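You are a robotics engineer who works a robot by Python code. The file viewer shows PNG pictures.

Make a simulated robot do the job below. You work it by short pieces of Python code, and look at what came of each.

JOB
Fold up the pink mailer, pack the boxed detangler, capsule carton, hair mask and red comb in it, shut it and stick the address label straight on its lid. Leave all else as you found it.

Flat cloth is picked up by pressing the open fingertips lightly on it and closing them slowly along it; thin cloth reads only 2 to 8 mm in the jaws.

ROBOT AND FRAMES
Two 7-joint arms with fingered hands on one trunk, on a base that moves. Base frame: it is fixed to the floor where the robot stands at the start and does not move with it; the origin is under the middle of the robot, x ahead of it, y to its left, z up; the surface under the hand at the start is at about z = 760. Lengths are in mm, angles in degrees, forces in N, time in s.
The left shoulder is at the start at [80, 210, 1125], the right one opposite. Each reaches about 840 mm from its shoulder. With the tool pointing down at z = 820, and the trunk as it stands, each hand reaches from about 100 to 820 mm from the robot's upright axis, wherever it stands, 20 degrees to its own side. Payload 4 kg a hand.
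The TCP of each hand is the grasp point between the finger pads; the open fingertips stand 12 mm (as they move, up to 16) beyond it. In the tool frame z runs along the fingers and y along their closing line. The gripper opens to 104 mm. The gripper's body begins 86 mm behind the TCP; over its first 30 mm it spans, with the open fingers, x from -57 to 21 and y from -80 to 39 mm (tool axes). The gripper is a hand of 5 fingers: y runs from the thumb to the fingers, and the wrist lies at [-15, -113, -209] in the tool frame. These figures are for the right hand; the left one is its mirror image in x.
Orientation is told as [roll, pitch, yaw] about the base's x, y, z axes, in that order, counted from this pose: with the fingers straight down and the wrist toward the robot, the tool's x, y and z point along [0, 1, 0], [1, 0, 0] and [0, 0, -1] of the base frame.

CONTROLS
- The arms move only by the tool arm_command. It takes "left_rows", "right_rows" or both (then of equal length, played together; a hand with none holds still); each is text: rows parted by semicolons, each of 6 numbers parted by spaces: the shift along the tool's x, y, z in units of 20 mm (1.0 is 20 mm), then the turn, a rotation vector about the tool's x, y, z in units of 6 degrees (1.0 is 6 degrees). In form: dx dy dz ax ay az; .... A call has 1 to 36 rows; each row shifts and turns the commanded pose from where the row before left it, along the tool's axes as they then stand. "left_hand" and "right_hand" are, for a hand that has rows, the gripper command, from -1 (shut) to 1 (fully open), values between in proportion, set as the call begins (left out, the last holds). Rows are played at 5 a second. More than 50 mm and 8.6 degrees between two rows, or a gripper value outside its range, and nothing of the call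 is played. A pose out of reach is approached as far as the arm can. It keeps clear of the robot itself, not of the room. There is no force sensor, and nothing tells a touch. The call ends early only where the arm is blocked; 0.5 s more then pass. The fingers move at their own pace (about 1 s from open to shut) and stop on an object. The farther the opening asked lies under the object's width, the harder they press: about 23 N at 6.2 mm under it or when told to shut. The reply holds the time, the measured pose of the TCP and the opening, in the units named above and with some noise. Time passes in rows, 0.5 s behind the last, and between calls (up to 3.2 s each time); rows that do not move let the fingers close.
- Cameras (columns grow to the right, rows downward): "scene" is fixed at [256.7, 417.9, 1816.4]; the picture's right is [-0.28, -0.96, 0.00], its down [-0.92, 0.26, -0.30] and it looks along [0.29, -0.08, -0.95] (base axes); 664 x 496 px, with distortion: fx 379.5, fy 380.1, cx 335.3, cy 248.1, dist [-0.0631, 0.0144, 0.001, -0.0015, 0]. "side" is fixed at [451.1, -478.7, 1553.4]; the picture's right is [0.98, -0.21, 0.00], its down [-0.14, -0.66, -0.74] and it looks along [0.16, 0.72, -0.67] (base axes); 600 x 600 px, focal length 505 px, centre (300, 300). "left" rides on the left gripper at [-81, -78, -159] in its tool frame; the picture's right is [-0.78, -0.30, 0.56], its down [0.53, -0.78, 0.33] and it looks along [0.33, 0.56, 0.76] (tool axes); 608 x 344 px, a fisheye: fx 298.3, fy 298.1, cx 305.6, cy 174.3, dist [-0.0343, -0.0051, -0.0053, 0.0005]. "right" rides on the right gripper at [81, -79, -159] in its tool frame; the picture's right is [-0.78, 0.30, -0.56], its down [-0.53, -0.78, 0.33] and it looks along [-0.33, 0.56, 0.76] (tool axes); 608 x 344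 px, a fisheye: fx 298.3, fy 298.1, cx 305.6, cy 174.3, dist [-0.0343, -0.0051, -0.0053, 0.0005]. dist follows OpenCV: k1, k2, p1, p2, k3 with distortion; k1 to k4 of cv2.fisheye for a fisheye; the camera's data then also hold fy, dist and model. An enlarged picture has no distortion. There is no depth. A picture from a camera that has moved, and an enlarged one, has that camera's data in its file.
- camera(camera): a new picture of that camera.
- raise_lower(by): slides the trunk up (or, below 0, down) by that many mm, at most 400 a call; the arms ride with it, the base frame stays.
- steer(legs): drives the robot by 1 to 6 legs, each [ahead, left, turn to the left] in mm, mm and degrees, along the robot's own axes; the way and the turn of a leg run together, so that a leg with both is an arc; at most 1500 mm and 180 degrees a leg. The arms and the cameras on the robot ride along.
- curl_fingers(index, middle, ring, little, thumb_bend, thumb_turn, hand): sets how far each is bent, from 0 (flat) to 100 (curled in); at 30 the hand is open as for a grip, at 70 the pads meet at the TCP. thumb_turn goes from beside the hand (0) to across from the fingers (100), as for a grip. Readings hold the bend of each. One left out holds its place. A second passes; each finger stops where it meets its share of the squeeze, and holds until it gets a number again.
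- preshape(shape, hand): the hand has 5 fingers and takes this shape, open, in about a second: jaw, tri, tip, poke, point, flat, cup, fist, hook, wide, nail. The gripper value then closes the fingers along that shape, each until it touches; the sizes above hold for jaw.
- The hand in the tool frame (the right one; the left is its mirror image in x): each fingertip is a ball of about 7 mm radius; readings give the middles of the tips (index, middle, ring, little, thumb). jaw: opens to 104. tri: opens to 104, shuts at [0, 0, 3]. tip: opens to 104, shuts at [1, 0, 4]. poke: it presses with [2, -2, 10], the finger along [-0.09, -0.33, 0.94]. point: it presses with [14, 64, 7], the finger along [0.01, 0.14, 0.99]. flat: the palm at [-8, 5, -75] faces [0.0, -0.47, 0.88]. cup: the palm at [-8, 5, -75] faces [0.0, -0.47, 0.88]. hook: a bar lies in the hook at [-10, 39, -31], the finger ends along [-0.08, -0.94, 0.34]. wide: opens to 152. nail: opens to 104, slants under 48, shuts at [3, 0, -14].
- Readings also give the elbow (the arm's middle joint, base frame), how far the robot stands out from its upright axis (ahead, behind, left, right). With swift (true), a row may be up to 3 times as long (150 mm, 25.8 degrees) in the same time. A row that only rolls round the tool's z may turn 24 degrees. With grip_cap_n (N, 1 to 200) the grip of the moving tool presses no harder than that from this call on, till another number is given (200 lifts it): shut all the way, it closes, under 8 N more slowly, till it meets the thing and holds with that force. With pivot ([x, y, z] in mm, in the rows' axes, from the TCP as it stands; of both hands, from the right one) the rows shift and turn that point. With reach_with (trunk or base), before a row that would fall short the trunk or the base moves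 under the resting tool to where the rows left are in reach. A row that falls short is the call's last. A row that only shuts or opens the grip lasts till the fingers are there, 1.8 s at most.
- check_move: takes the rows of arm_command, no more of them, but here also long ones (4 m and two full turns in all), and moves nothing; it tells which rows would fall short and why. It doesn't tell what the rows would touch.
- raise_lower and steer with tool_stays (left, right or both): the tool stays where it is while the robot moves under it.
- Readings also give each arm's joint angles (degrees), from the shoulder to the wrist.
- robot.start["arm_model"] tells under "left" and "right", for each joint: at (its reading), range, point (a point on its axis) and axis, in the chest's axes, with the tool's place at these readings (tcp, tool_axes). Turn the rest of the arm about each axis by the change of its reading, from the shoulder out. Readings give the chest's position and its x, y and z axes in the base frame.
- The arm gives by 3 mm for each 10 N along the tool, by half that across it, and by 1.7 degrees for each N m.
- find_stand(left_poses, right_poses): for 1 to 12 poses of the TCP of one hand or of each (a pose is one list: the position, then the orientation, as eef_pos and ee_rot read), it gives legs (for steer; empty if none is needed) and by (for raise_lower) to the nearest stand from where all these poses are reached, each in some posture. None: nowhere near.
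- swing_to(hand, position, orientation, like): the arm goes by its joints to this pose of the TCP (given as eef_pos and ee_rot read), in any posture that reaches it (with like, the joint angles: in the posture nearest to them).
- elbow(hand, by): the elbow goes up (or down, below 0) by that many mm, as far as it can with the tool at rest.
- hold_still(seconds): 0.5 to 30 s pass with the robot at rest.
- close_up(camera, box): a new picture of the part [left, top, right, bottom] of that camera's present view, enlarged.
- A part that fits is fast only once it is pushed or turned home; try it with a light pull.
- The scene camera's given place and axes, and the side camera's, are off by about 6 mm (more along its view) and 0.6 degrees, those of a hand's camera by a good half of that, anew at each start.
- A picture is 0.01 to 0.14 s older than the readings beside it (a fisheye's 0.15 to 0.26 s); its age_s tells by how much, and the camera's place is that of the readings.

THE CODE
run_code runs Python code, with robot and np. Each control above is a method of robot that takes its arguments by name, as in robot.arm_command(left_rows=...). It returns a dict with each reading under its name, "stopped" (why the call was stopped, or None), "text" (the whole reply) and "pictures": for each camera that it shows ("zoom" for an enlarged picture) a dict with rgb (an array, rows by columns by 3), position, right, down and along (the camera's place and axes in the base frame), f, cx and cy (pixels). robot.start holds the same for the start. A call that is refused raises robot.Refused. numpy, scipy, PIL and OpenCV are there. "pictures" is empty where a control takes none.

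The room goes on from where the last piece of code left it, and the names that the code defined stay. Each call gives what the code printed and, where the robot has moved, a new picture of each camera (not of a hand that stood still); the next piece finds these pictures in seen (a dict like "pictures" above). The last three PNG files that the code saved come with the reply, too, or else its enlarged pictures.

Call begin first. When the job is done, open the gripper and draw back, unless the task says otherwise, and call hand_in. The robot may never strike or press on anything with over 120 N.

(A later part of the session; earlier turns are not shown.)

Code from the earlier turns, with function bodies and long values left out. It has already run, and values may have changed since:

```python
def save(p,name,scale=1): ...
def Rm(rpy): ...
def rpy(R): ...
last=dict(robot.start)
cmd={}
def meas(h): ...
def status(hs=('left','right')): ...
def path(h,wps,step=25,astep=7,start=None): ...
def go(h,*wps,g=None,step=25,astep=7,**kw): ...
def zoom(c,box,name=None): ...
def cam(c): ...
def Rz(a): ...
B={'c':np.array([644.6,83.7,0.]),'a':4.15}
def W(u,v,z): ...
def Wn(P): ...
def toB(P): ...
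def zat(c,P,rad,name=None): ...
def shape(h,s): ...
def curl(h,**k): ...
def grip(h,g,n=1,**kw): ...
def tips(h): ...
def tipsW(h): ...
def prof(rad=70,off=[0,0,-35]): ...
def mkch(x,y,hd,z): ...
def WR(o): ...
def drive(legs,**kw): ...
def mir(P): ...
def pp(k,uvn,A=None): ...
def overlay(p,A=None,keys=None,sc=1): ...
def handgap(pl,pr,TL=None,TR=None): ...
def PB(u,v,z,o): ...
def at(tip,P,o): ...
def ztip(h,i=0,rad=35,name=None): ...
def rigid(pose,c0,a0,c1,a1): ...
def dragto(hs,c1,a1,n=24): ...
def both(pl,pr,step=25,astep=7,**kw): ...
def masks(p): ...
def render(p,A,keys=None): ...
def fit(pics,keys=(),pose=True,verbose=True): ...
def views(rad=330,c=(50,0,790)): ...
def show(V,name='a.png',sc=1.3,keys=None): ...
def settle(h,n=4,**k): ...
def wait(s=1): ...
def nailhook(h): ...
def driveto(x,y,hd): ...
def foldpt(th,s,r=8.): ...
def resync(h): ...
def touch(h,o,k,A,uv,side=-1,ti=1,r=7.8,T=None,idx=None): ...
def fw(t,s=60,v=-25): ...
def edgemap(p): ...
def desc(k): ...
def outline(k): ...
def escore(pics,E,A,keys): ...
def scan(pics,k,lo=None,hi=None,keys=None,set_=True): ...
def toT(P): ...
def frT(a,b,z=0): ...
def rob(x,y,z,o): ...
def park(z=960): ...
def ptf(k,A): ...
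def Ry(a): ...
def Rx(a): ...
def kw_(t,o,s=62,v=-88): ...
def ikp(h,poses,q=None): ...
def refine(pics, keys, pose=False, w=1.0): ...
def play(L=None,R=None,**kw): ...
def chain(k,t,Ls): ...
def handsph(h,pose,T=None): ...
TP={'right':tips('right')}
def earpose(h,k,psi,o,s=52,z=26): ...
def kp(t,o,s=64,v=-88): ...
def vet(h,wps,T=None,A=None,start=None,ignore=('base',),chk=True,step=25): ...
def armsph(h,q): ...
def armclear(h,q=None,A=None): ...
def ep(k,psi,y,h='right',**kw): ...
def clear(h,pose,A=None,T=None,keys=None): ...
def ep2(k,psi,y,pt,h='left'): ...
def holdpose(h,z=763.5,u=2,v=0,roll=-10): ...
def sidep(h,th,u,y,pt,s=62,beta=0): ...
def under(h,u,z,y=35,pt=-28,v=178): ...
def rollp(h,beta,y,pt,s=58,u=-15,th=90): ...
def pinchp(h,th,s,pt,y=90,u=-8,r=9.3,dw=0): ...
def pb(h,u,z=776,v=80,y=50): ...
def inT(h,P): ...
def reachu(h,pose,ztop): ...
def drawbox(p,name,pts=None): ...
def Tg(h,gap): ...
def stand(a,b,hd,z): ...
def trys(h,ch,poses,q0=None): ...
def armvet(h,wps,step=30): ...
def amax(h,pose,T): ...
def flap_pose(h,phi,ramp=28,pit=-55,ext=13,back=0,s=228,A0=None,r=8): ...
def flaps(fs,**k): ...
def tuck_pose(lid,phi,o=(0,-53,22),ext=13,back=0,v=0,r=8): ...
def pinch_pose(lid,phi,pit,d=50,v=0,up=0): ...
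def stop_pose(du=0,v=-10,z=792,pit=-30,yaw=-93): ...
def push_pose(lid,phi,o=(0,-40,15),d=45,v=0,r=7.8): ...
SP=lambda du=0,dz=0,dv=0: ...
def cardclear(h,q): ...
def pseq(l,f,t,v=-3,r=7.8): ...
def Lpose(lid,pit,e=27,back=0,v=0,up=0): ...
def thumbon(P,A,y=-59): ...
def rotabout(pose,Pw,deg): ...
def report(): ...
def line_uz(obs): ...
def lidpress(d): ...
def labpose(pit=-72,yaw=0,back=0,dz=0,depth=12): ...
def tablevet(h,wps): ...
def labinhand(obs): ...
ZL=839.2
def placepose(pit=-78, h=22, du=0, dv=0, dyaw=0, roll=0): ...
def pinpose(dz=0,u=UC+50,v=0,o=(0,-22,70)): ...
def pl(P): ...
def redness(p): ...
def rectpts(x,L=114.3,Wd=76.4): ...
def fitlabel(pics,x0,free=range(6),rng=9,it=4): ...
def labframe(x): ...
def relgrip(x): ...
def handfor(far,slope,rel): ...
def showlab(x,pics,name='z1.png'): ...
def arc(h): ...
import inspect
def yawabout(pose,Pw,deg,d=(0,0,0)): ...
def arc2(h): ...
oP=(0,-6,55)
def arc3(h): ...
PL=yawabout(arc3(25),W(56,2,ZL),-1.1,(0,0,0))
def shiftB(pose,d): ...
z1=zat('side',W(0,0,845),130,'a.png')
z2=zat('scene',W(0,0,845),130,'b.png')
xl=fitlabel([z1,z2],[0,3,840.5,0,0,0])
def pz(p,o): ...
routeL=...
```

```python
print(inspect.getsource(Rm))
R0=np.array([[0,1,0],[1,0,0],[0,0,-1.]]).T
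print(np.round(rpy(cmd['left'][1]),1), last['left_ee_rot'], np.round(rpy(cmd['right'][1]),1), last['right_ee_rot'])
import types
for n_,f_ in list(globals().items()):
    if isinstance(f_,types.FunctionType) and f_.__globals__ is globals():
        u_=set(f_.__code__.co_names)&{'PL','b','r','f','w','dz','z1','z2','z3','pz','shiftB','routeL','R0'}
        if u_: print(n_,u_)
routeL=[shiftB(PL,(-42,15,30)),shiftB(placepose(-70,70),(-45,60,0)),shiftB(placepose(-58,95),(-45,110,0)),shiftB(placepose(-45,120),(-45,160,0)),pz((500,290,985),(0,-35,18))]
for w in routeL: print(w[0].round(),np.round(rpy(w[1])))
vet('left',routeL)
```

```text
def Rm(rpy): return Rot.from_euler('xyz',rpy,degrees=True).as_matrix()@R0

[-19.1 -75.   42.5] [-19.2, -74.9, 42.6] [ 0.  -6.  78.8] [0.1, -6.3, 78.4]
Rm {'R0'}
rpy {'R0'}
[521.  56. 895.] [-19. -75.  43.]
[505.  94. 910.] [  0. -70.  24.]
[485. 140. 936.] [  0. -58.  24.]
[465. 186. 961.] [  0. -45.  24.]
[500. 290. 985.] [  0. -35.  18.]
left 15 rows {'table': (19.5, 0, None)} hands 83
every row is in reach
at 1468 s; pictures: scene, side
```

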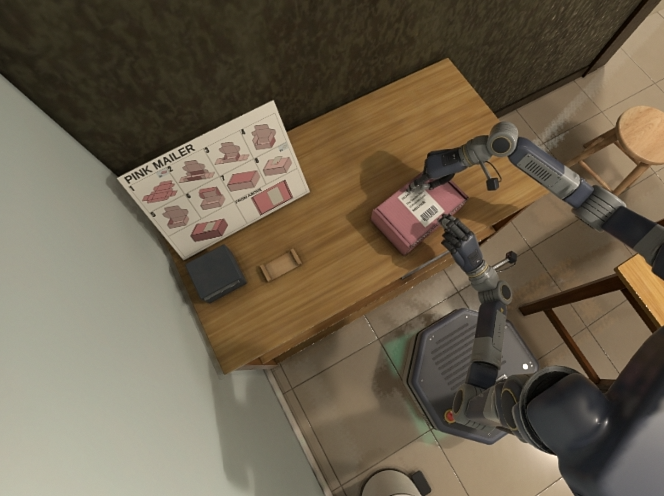

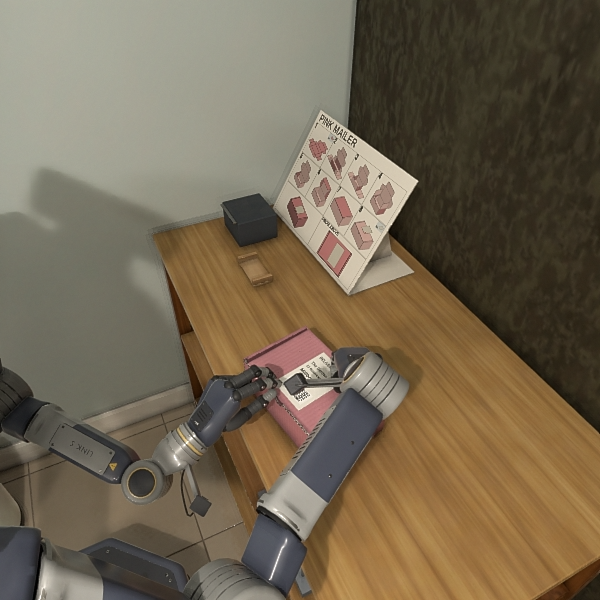

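```python
go('right',pinpose(4,u=49.5,v=3,o=oP),pinpose(30,u=49.5,v=3,o=oP),step=6)
go('left',*routeL,step=20)
z1=zat('side',W(0,0,845),130,'a.png'); z2=zat('scene',W(0,0,845),130,'b.png');z3=zat('right',W(-10,0,845),100,'a.png')
xl=fitlabel([z1,z2],xl); showlab(xl,[z1,z2])
```

```text
right pos [653.3  31.7 870.5] rpy [ 0.  -6.1 78.4] err [0.4 1.4 1.1] aerr 0.4 gap 95.9 J [ 13.  55. -46.  63.  63. -69. -37.]
left pos [500.6 290.3 983. ] rpy [  0. -35.  18.] err [ 0.6  0.3 -2. ] aerr 0.0 gap 10.7 J [ -0.  12.  21. 125.  15. -67. -15.]
label centre [ -0.8   2.3 838.4] roll,pitch,yaw [-0.  -2.2 -0.1] n 152 rms 0.48
at 1474 s; pictures: scene, right, left, side, b.png, a.png, z1.png
```

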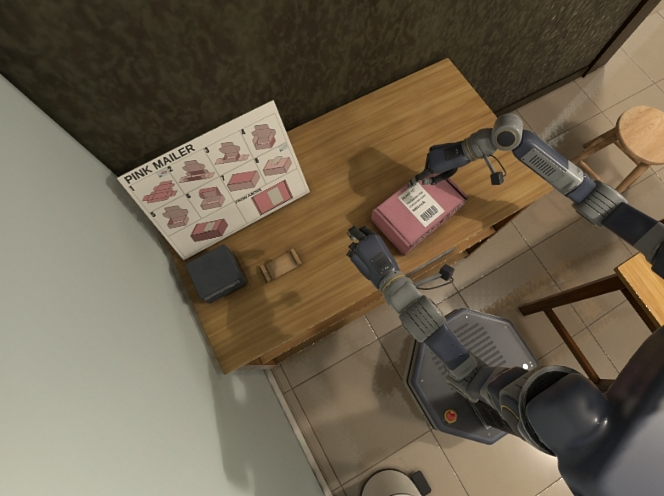

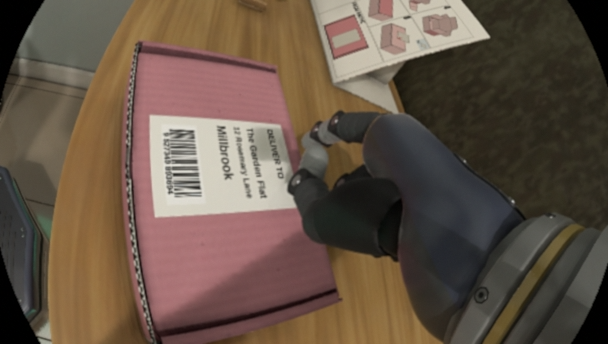

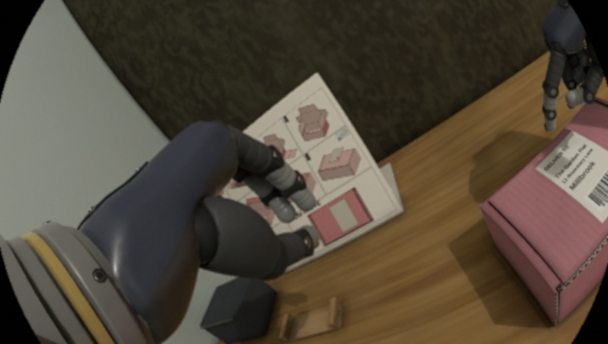

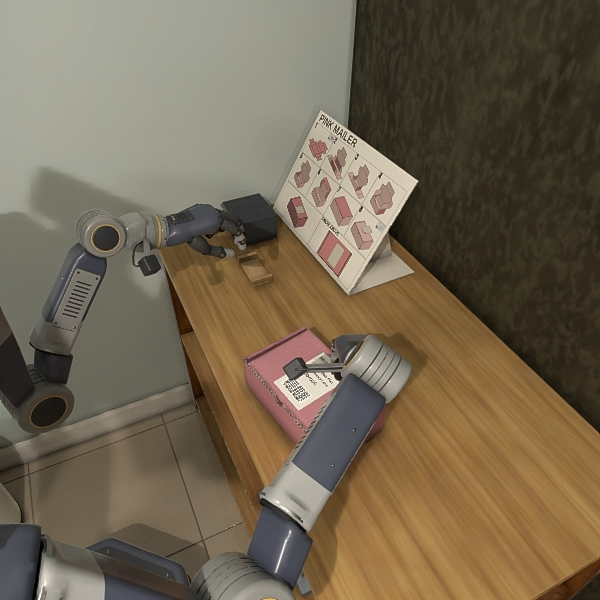

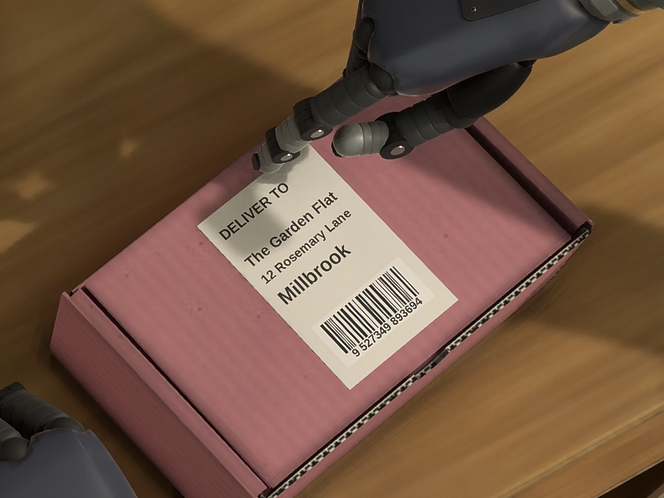

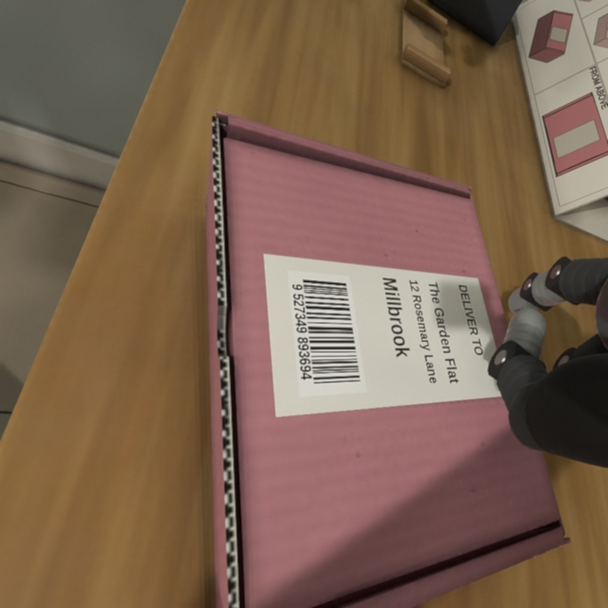

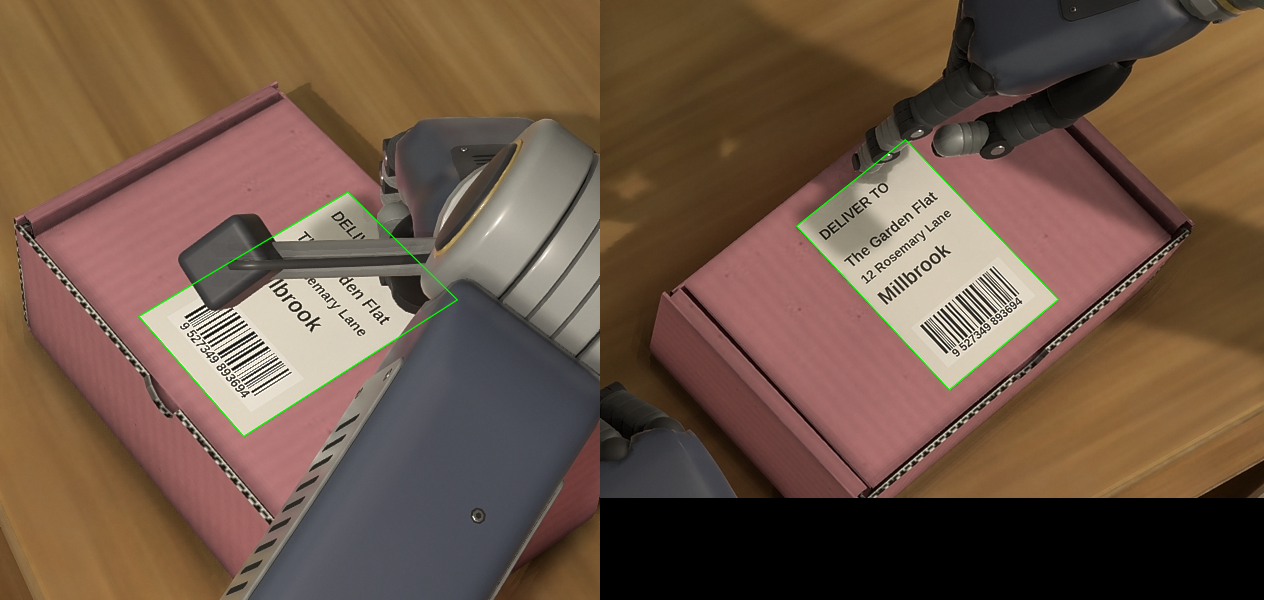

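```python
def zl(u): return 838.4+(u+0.8)*0.038-ZL
def press(u,v,depth=4,hold=4,verbose=True):
    d=zl(u)
    go('right',pinpose(d+14,u=u,v=v,o=oP),step=15,quiet=True)
    play(R=path('right',[pinpose(d+4,u=u,v=v,o=oP)],5,7)+[pinpose(d+x,u=u,v=v,o=oP) for x in np.arange(2,-depth-.01,-1.5)]+[pinpose(d-depth,u=u,v=v,o=oP)]*hold,quiet=True)
    p,_=meas('right');print((u,v),'err',(p-cmd['right'][0]).round(1),'tip',toB(tipsW('right')[0]).round(1),'gap',last['right_finger_gap'],last['stopped'])
def unpress(u,v): go('right',pinpose(zl(u)+2,u=u,v=v,o=oP),pinpose(zl(u)+14,u=u,v=v,o=oP),step=7,quiet=True)
vet('right',[pinpose(14,u=0,v=2,o=oP),pinpose(10,u=-45,v=30,o=oP),pinpose(10,u=-45,v=-25,o=oP),pinpose(10,u=45,v=-25,o=oP),pinpose(10,u=45,v=30,o=oP)])
press(-1,2)
z1=zat('side',W(0,0,845),130,'a.png'); z2=zat('scene',W(0,0,845),130,'b.png')
xl=fitlabel([z1,z2],xl)
unpress(-1,2)
```

```text
right 16 rows {'table': (88.8, 5, None), 'lid': (10.0, 12, 33)} hands 199
every row is in reach
(-1, 2) err [0.7 2.7 2.4] tip [  1.7   3.3 844. ] gap 95.9 None
label centre [ -0.8   2.3 838.3] roll,pitch,yaw [-0.1 -2.5 -0.1] n 146 rms 0.5
at 1479 s; pictures: scene, right, side, a.png, b.png
```

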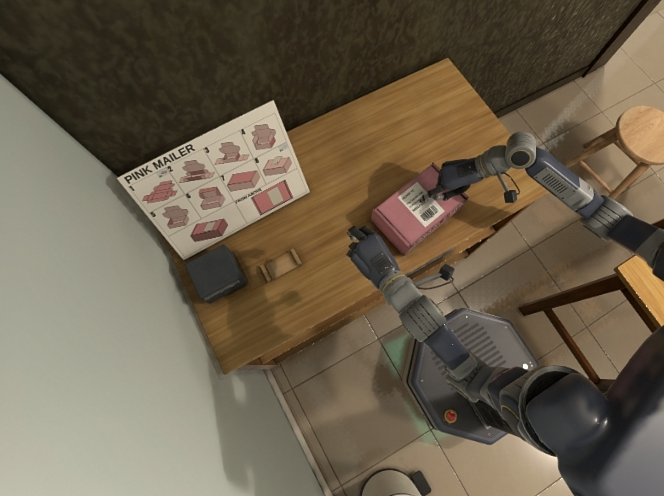

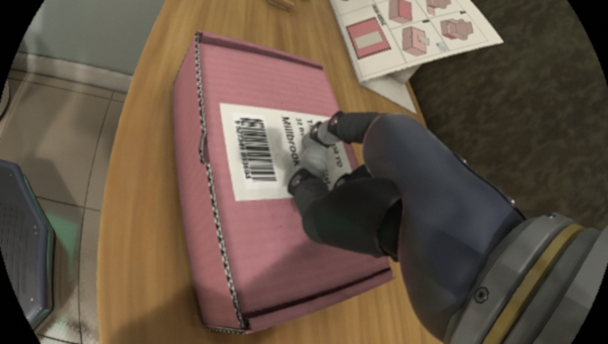

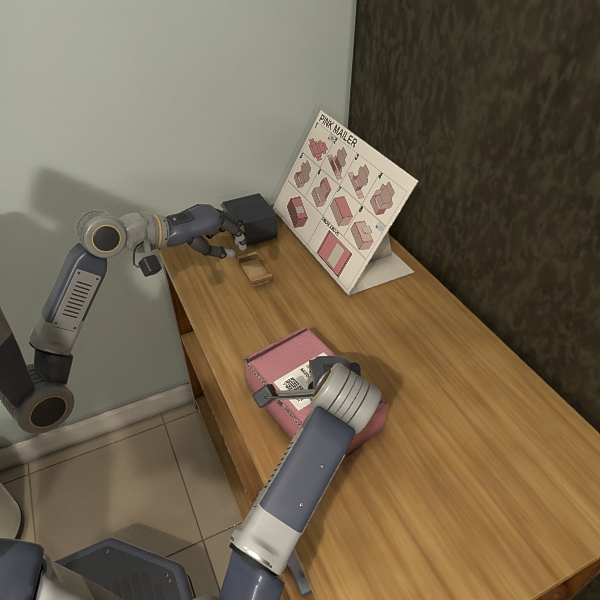

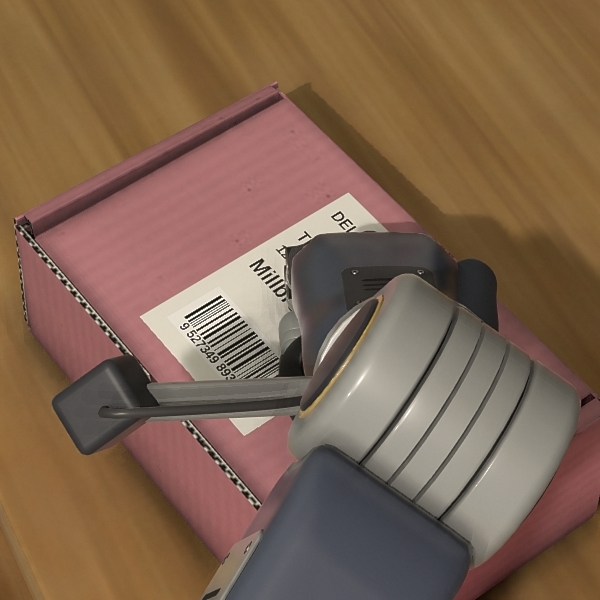

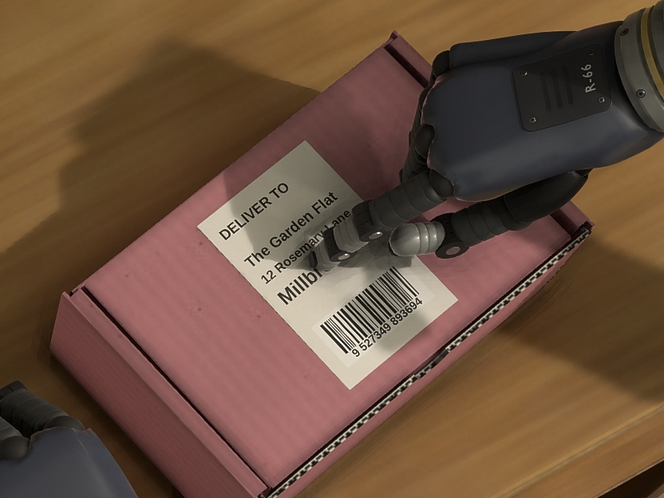

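```python
for (u,v) in [(-1,2),(-25,2),(-47,2),(-47,29),(-47,-26),(-1,-26),(45,-26),(45,2),(45,29),(-1,29),(22,2)]:
    press(u,v,depth=6,hold=5); 
    if last['stopped']: break
    unpress(u,v)
go('right',pinpose(45,u=20,v=-50,o=oP))
z1=zat('side',W(0,0,845),130,'a.png'); z2=zat('scene',W(0,0,845),130,'b.png')
xl=fitlabel([z1,z2],xl)
```

```text
(-1, 2) err [0.1 0.3 3.6] tip [ -0.1   2.8 844.3] gap 0.0 None
(-25, 2) err [0.2 0.6 3.6] tip [-22.8   3.5 842.7] gap 0.0 None
(-47, 2) err [ 1.5 -1.2  3.7] tip [-44.8   1.1 842.8] gap 96.0 None
(-47, 29) err [ 0.6 -1.   4. ] tip [-46.9  28.4 841.7] gap 0.0 None
(-47, -26) err [ 0.2 -2.   3.8] tip [-46.2 -27.  842.4] gap 0.1 None
(-1, -26) err [ 0.5 -2.2  3.4] tip [ -1.2 -27.9 843.6] gap 0.1 None
(45, -26) err [ 1.1 -2.   2.7] tip [ 46.4 -27.9 845.1] gap 0.1 None
(45, 2) err [ 0.7 -2.9  4.3] tip [ 45.2  -1.2 845.8] gap 0.0 None
(45, 29) err [ 0.8 -3.3  3.1] tip [ 45.5  25.2 845.3] gap 95.9 None
(-1, 29) err [ 1.  -3.3  3.3] tip [ -0.3  26.6 844.5] gap 0.0 None
(22, 2) err [-1.  -2.7  2.5] tip [ 21.3  -0.1 843.4] gap 0.0 None
right pos [646.9 -33.4 883.9] rpy [ 0.1 -6.1 78.4] err [-0.4 -3.3 -0.5] aerr 0.4 gap 0.0 J [ 24.  53. -47.  72.  65. -76. -39.]
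label centre [ -0.7   2.4 838.4] roll,pitch,yaw [-0.1 -2.5 -0.1] n 161 rms 0.4
at 1535 s; pictures: scene, right, side, a.png, b.png
```

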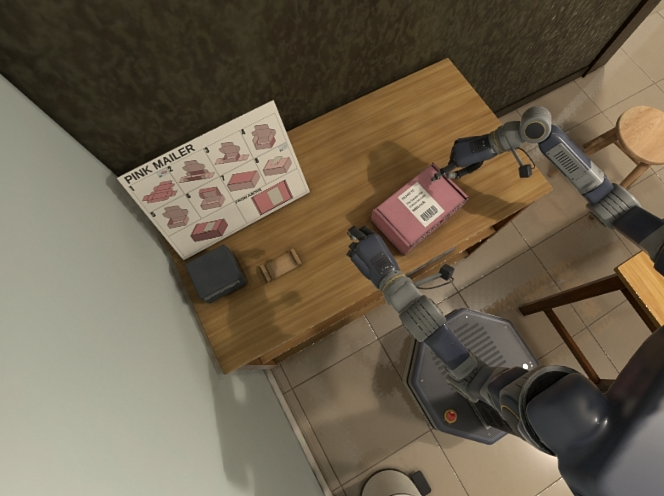

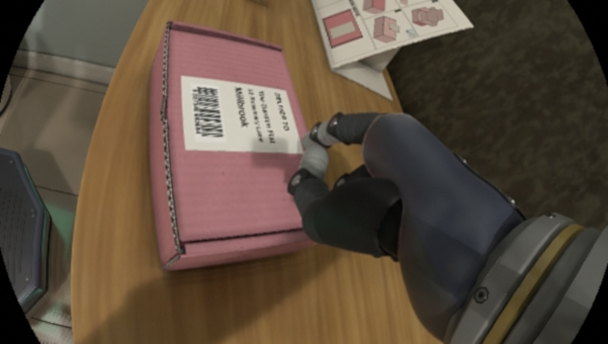

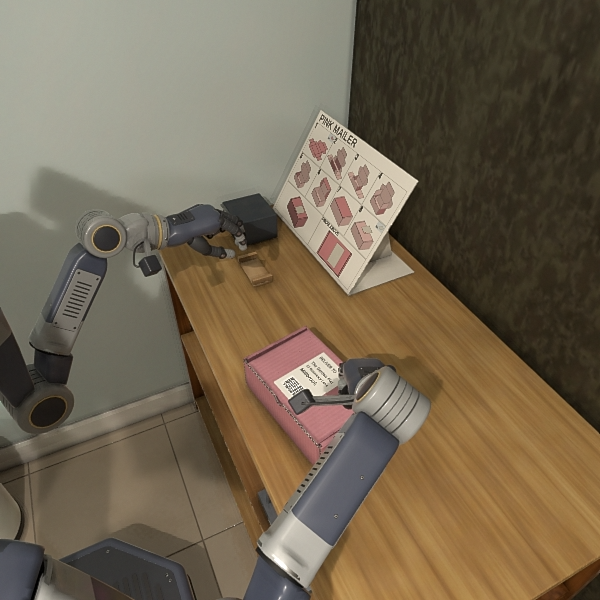

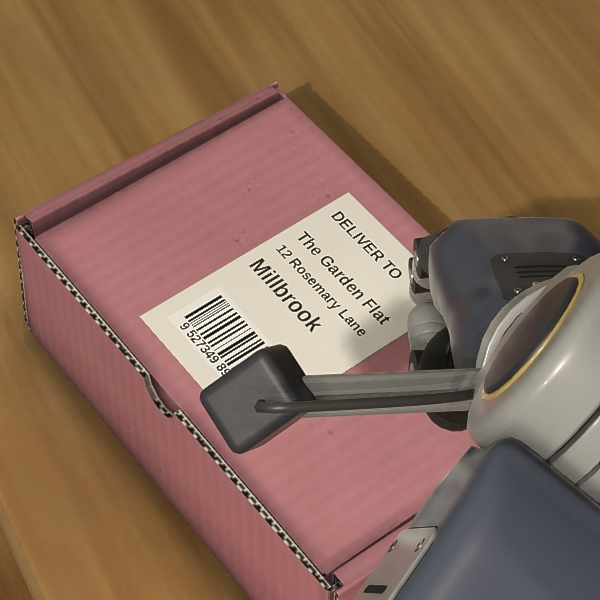

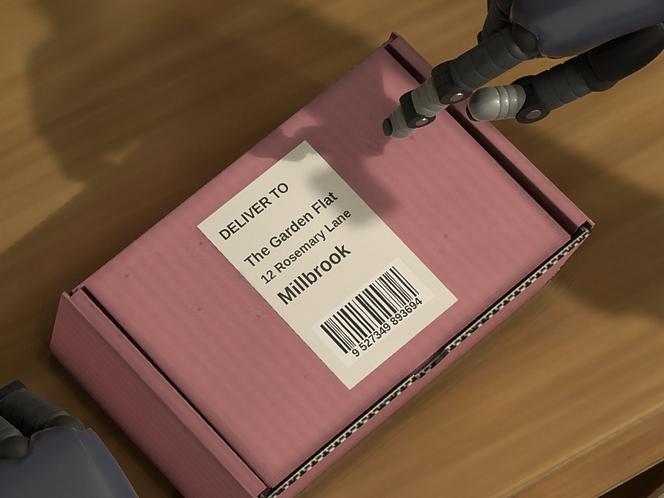

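```python
shape('left','point')
oL=(0,-8,-45)
def holdpose(dz,u=10,v=80): return at(TP['left'][0],(u,v,ZL+7+dz),oL)
vet('left',[holdpose(110,v=150),holdpose(50),holdpose(5)])
armvet('left',[holdpose(110,v=150),holdpose(50),holdpose(5)])
print(handgap(holdpose(-3),pinpose(-3,u=0,v=2,o=oP)))
```

```text
left 13 rows {'table': (85.6, 12, None), 'lid': (7.2, 12, 33)} hands 115
every row is in reach
arm {} ikerr 0.0 lowest over table 989 q [  1.  20.  12.  99.  28. -86. -42.]
63.78317966032412
at 1537 s; pictures: scene, left, side
```

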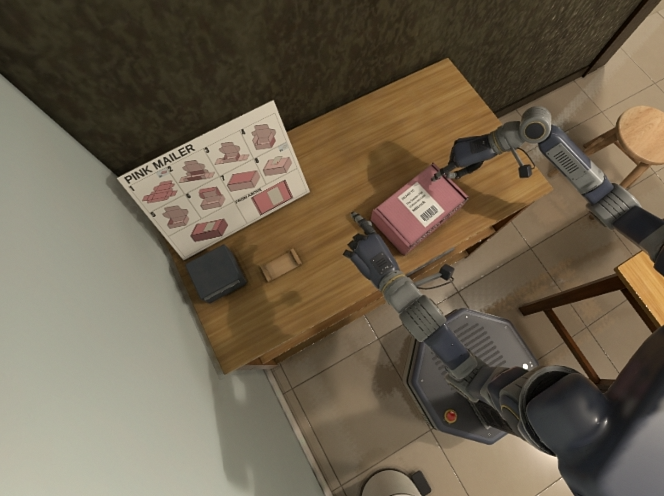

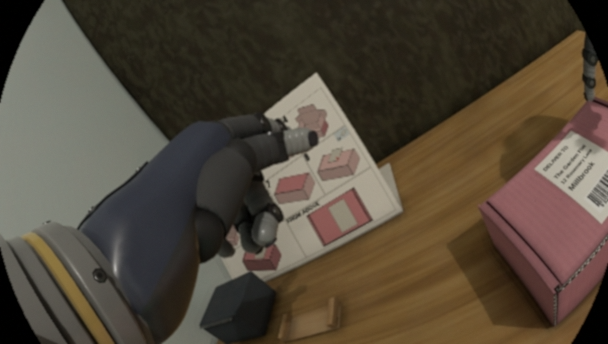

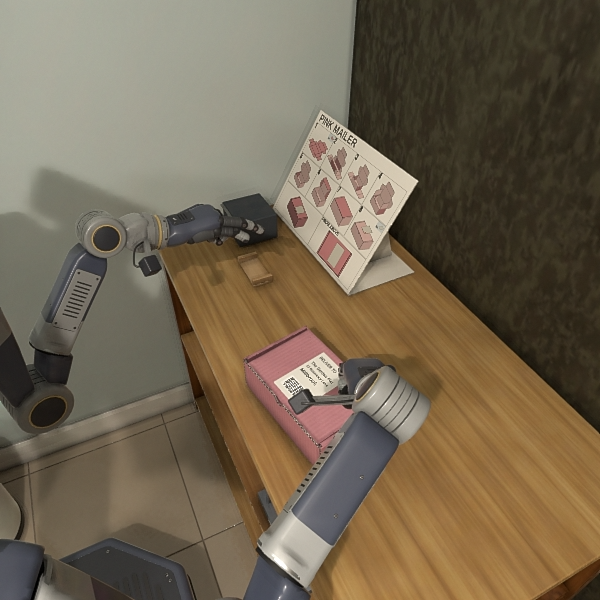

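```python
go('left',holdpose(110,v=150),holdpose(50),holdpose(12),step=20)
go('left',holdpose(3),step=4,quiet=True)
for dz in (0,-2,-4,-5.5):
    go('left',holdpose(dz),step=3,quiet=True);e=meas('left')[0]-cmd['left'][0];print(dz,e.round(1),toB(tipsW('left')[0]).round(1))
    if e[2]>3.8: break
za=zat('scene',W(0,0,845),130,'a.png')
press(-1,6,depth=4.5,hold=1)
d=zl(-1)-4.5
play(R=[pinpose(d,u=-1,v=6-x,o=oP) for x in (1.5,3,4.5,6,7,7)],quiet=True)
print('right',(meas('right')[0]-cmd['right'][0]).round(1),toB(tipsW('right')[0]).round(1))
zb=zat('scene',W(0,0,845),130,'b.png')
unpress(-1,-1)
go('right',pinpose(45,u=20,v=-70,o=oP))
go('left',holdpose(3),holdpose(40),step=7)
z1=zat('side',W(0,0,845),130,'z1.png'); z2=zat('scene',W(0,0,845),130,'b.png')
xl2=fitlabel([z1,z2],xl)
```

```text
left pos [531.4 182.  849.4] rpy [ -0.2  -7.9 -21.5] err [ 0.2 -2.1  0.2] aerr 0.4 gap 95.9 J [  1.  21.  11. 101.  28. -88. -40.]
0 [ 0.9  0.2 -1.1] [ 11.5  79.5 844.3]
-2 [ 0.5 -2.1  0.1] [ 10.3  77.3 845.7]
-4 [ 0.8 -1.5  1.5] [ 11.3  77.2 844.4]
-5.5 [-1.3 -0.7  2.4] [  9.6  78.7 843.9]
(-1, 6) err [ 0.8 -4.1  3. ] tip [ -1.5   1.5 845.3] gap 0.0 None
right [-0.1 -3.   3.2] [ -1.5  -2.9 844.4]
right pos [655.4 -52.7 884.6] rpy [ 0.1 -6.1 78.5] err [-0.  -4.3  0.2] aerr 0.3 gap 96.1 J [ 26.  53. -46.  72.  66. -77. -42.]
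left pos [530.7 183.6 876. ] rpy [ -0.1  -7.9 -21.3] err [-0.5 -0.5 -1.2] aerr 0.2 gap 96.0 J [  2.  24.  11. 102.  27. -93. -38.]
label centre [ -0.6   2.3 838.3] roll,pitch,yaw [-0.1 -2.5 -0.1] n 186 rms 0.42
at 1554 s; pictures: scene, right, left, side, a.png, z1.png, b.png
```

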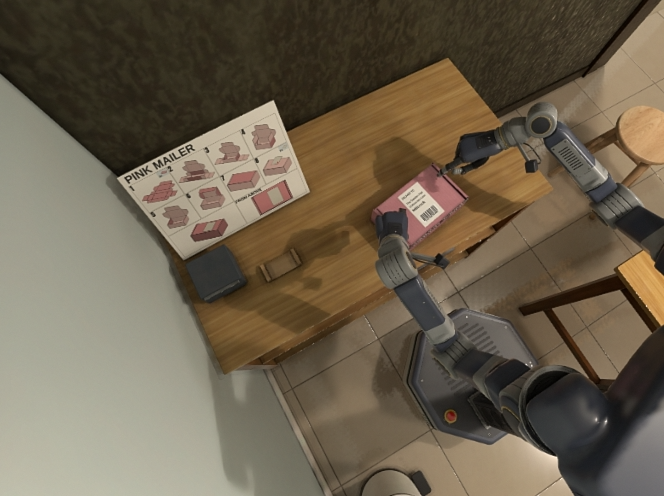

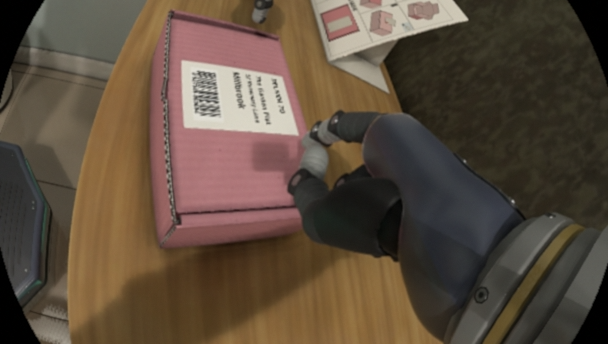

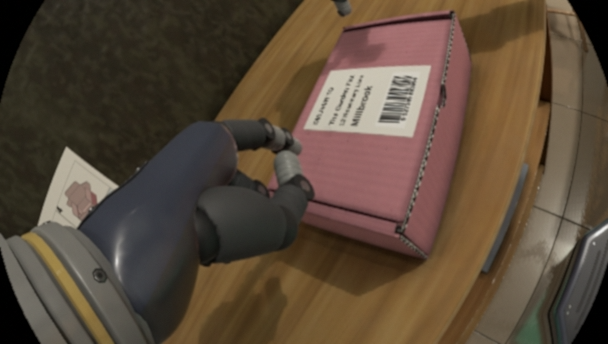

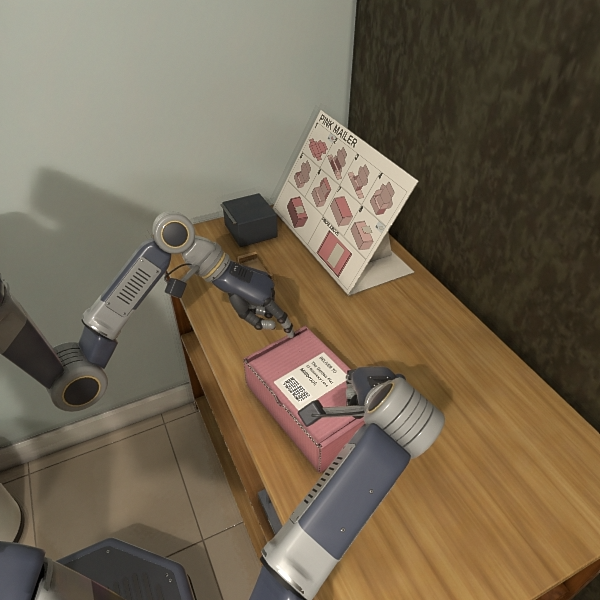

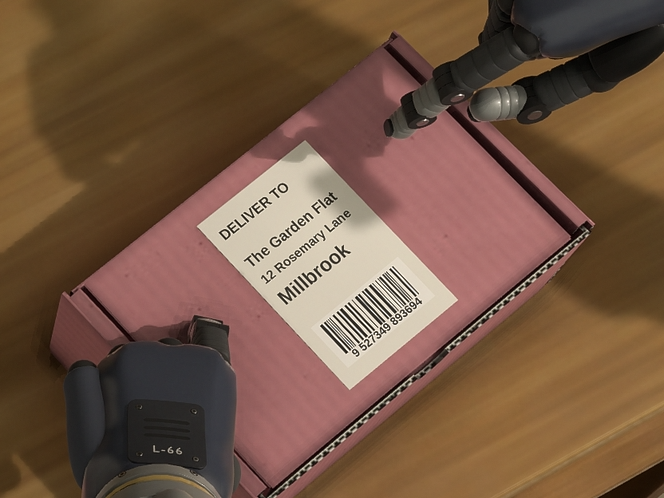

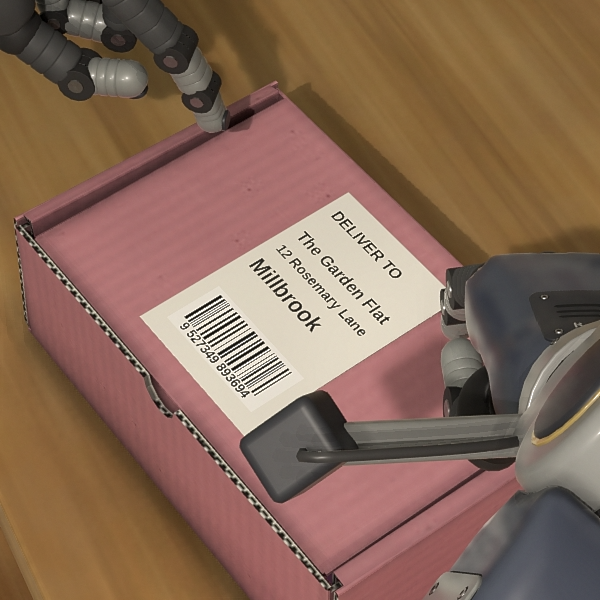

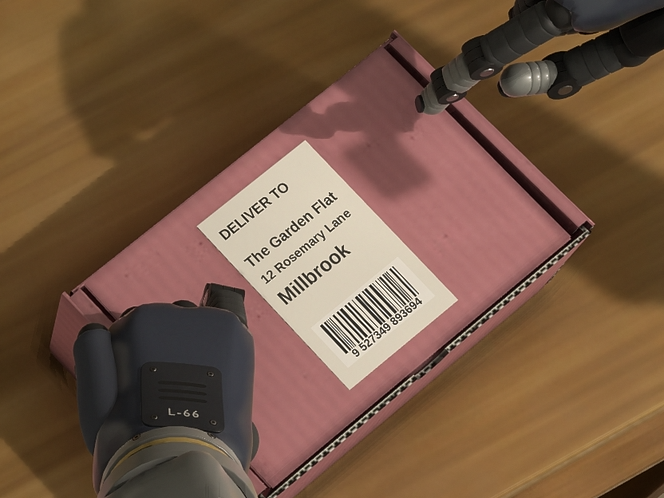

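```python
rl=[holdpose(100,v=140),pz((450,290,1000),(0,-30,10))]
rr=[pinpose(110,u=0,v=-130,o=(0,-12,45)),pz((500,-250,990),(0,-20,25))]
vet('left',rl);vet('right',rr)
go('left',*rl,step=22);go('right',*rr,step=22)
shape('left','jaw');shape('right','jaw')
grip('left',1,2,grip_cap_n=200);grip('right',1,2,grip_cap_n=200)
robot.hold_still(seconds=8)
status()
s1=cam('scene');s2=cam('side')
save(np.vstack([np.hstack([robot.start['pictures']['scene']['rgb'],s1['rgb']])]),'a.png')
save(np.hstack([robot.start['pictures']['side']['rgb'],s2['rgb']]),'b.png')
z1=zat('side',W(0,0,820),165); z2=zat('scene',W(0,0,820),165)
xl2=fitlabel([z1,z2],xl)
save(np.hstack([z1['rgb'],np.pad(z2['rgb'],((0,z1['rgb'].shape[0]-z2['rgb'].shape[0]),(0,0),(0,0)))]),'z1.png')
```

```text
left 10 rows {'table': (134.5, 0, None)} hands 154
every row is in reach
right 13 rows {'table': (139.9, 0, None)} hands 154
every row is in reach
left pos [452.2 287.7 999.7] rpy [ -0.2 -29.9   9.9] err [ 2.2 -2.3 -0.3] aerr 0.3 gap 96.0 J [ 10.  18.  25. 130.  30. -88. -25.]
right pos [ 499.  -252.8  991.8] rpy [  0.1 -20.1  24.6] err [-1.  -2.8  1.8] aerr 0.4 gap 96.1 J [ 68.  19. -39. 143.  42. -99.  -6.]
left pos [452.  287.4 999.8] rpy [ -0.2 -29.9   9.7] err [ 2.  -2.6 -0.2] aerr 0.4 gap 98.4 J [ 10.  18.  25. 130.  30. -88. -25.]
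right pos [ 499.  -252.8  991.8] rpy [  0.1 -20.1  24.6] err [-1.  -2.8  1.8] aerr 0.4 gap 97.0 J [ 68.  19. -39. 143.  42. -99.  -6.]
label centre [ -0.6   2.4 838.5] roll,pitch,yaw [-0.  -2.6 -0.1] n 200 rms 0.3
at 1572 s; pictures: scene, right, left, side, a.png, b.png, z1.png
```

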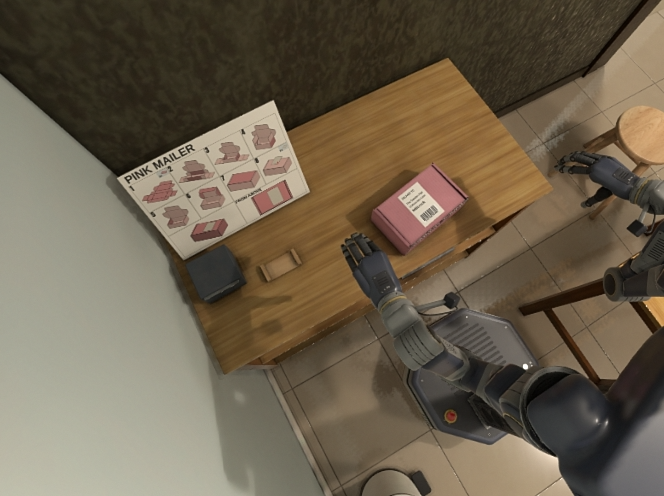

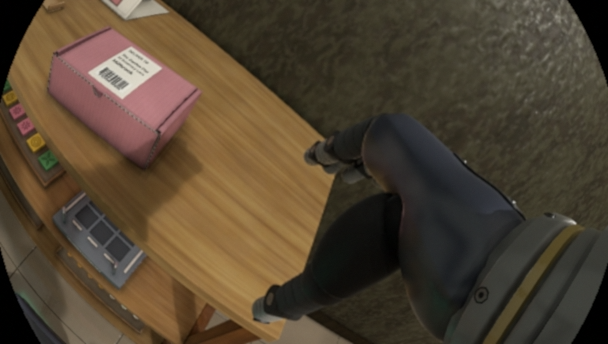

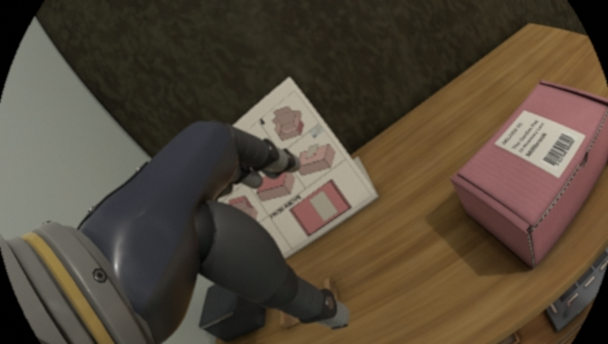

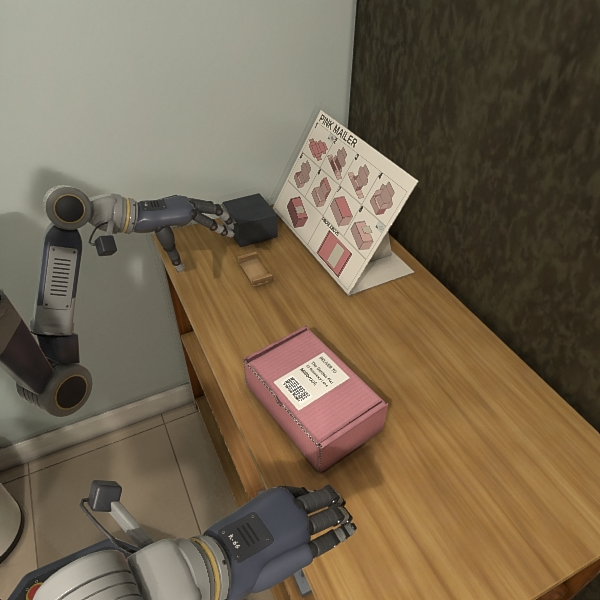

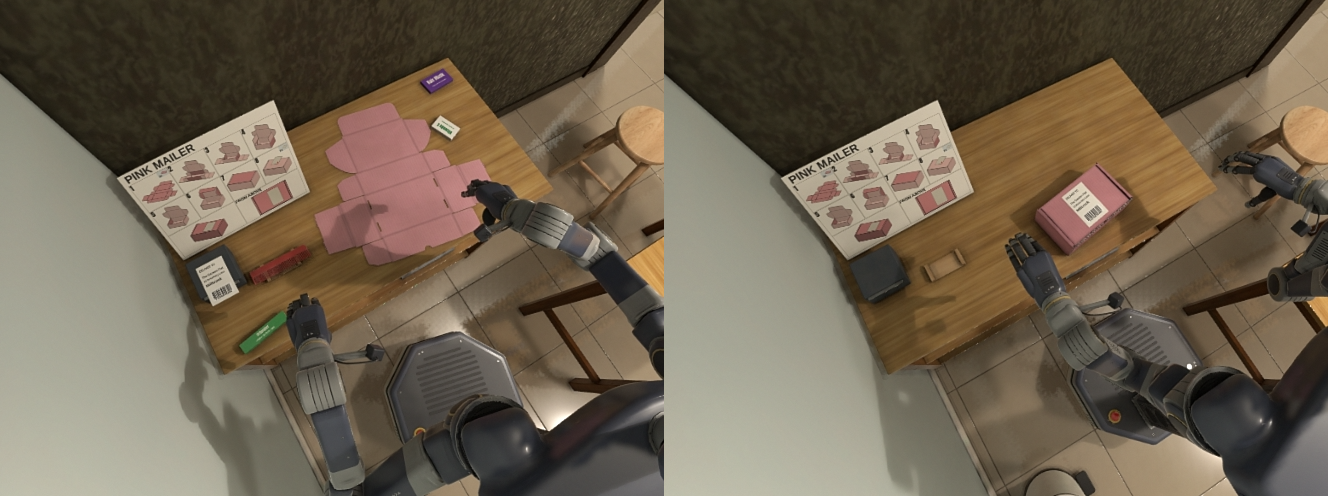

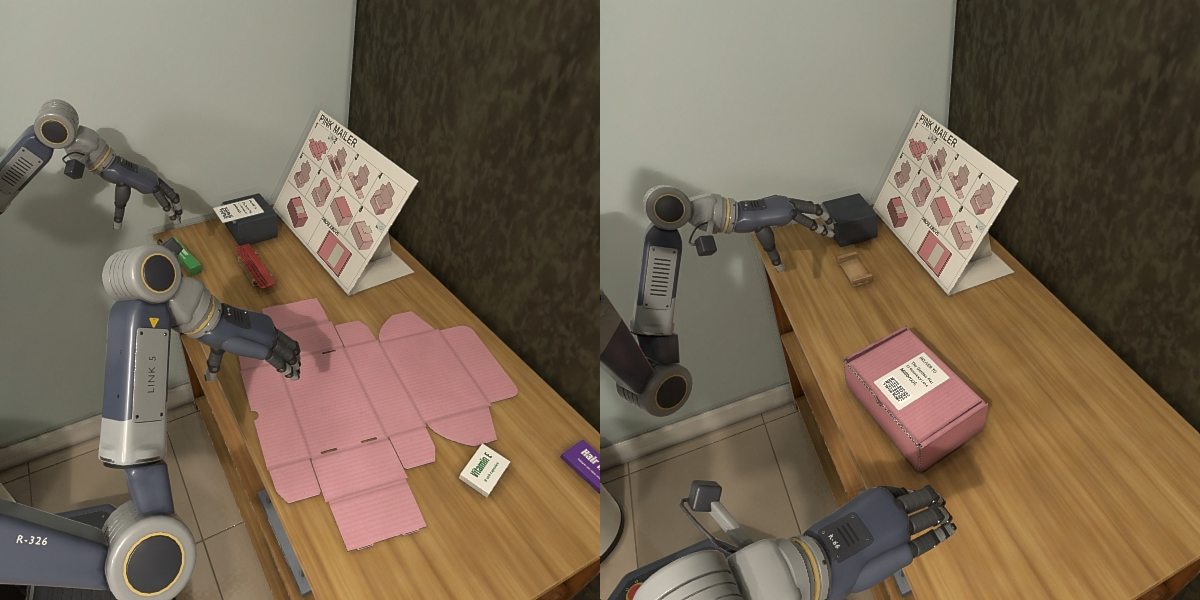

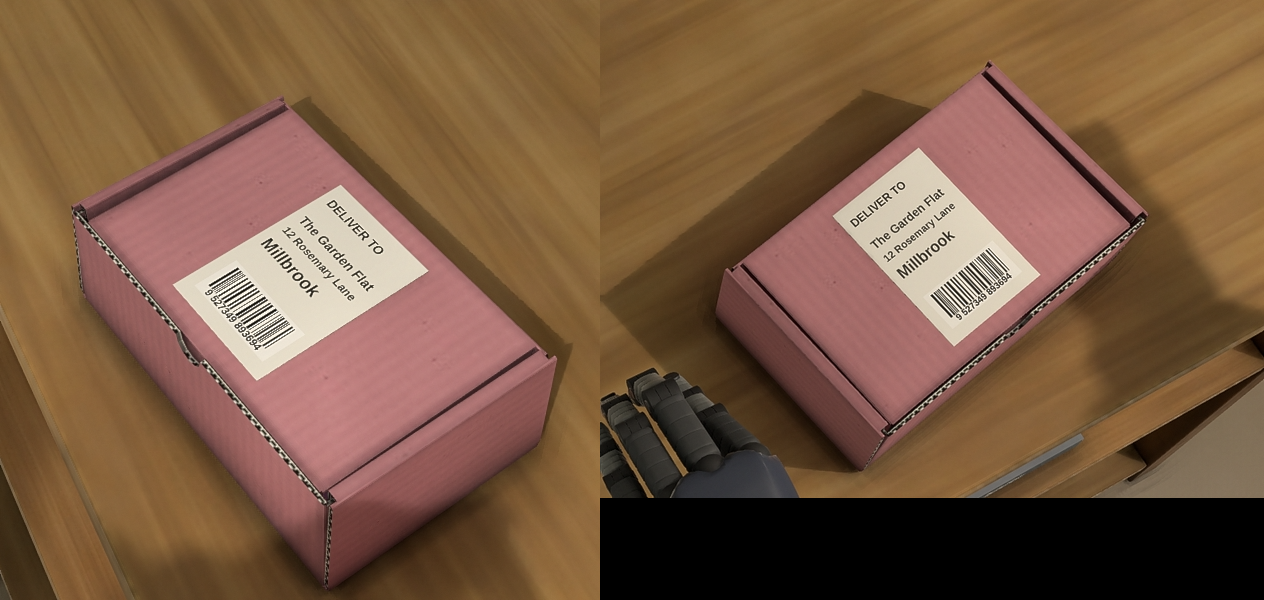

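```python
c1=zoom('scene',[110,90,320,265],'a.png'); c2=zoom('scene',[215,140,315,225],'b.png'); c3=zoom('scene',[155,175,255,260],'z1.png')
```

```text
at 1575 s; pictures: a.png, b.png, z1.png
```

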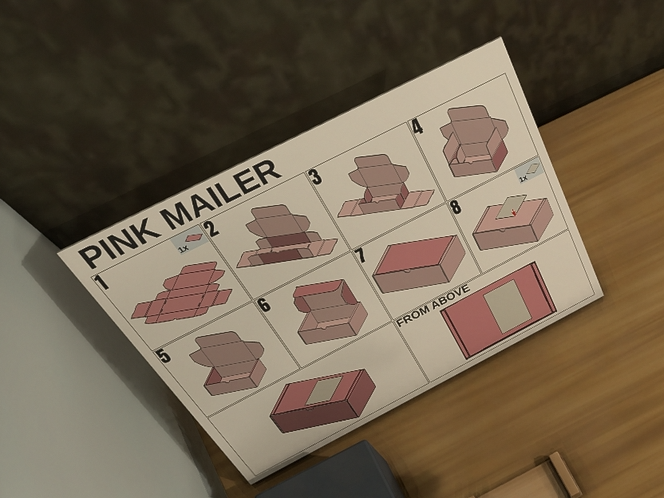

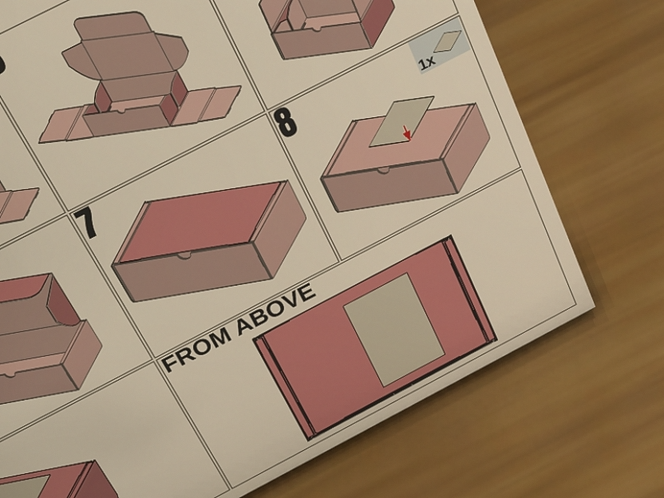

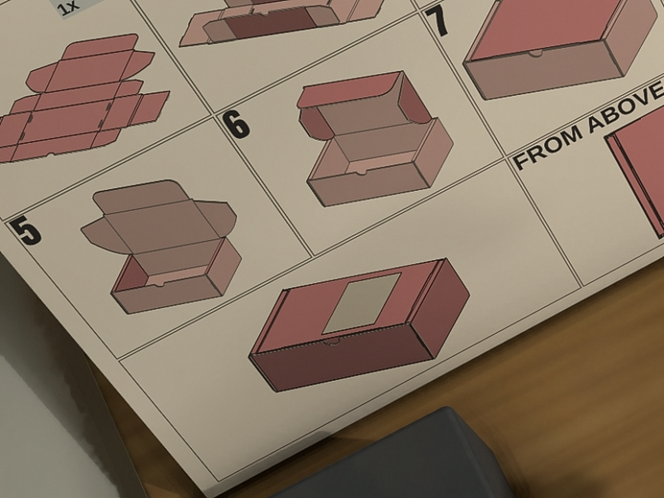

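Request:
hand_in()

```text
Handed in.
```

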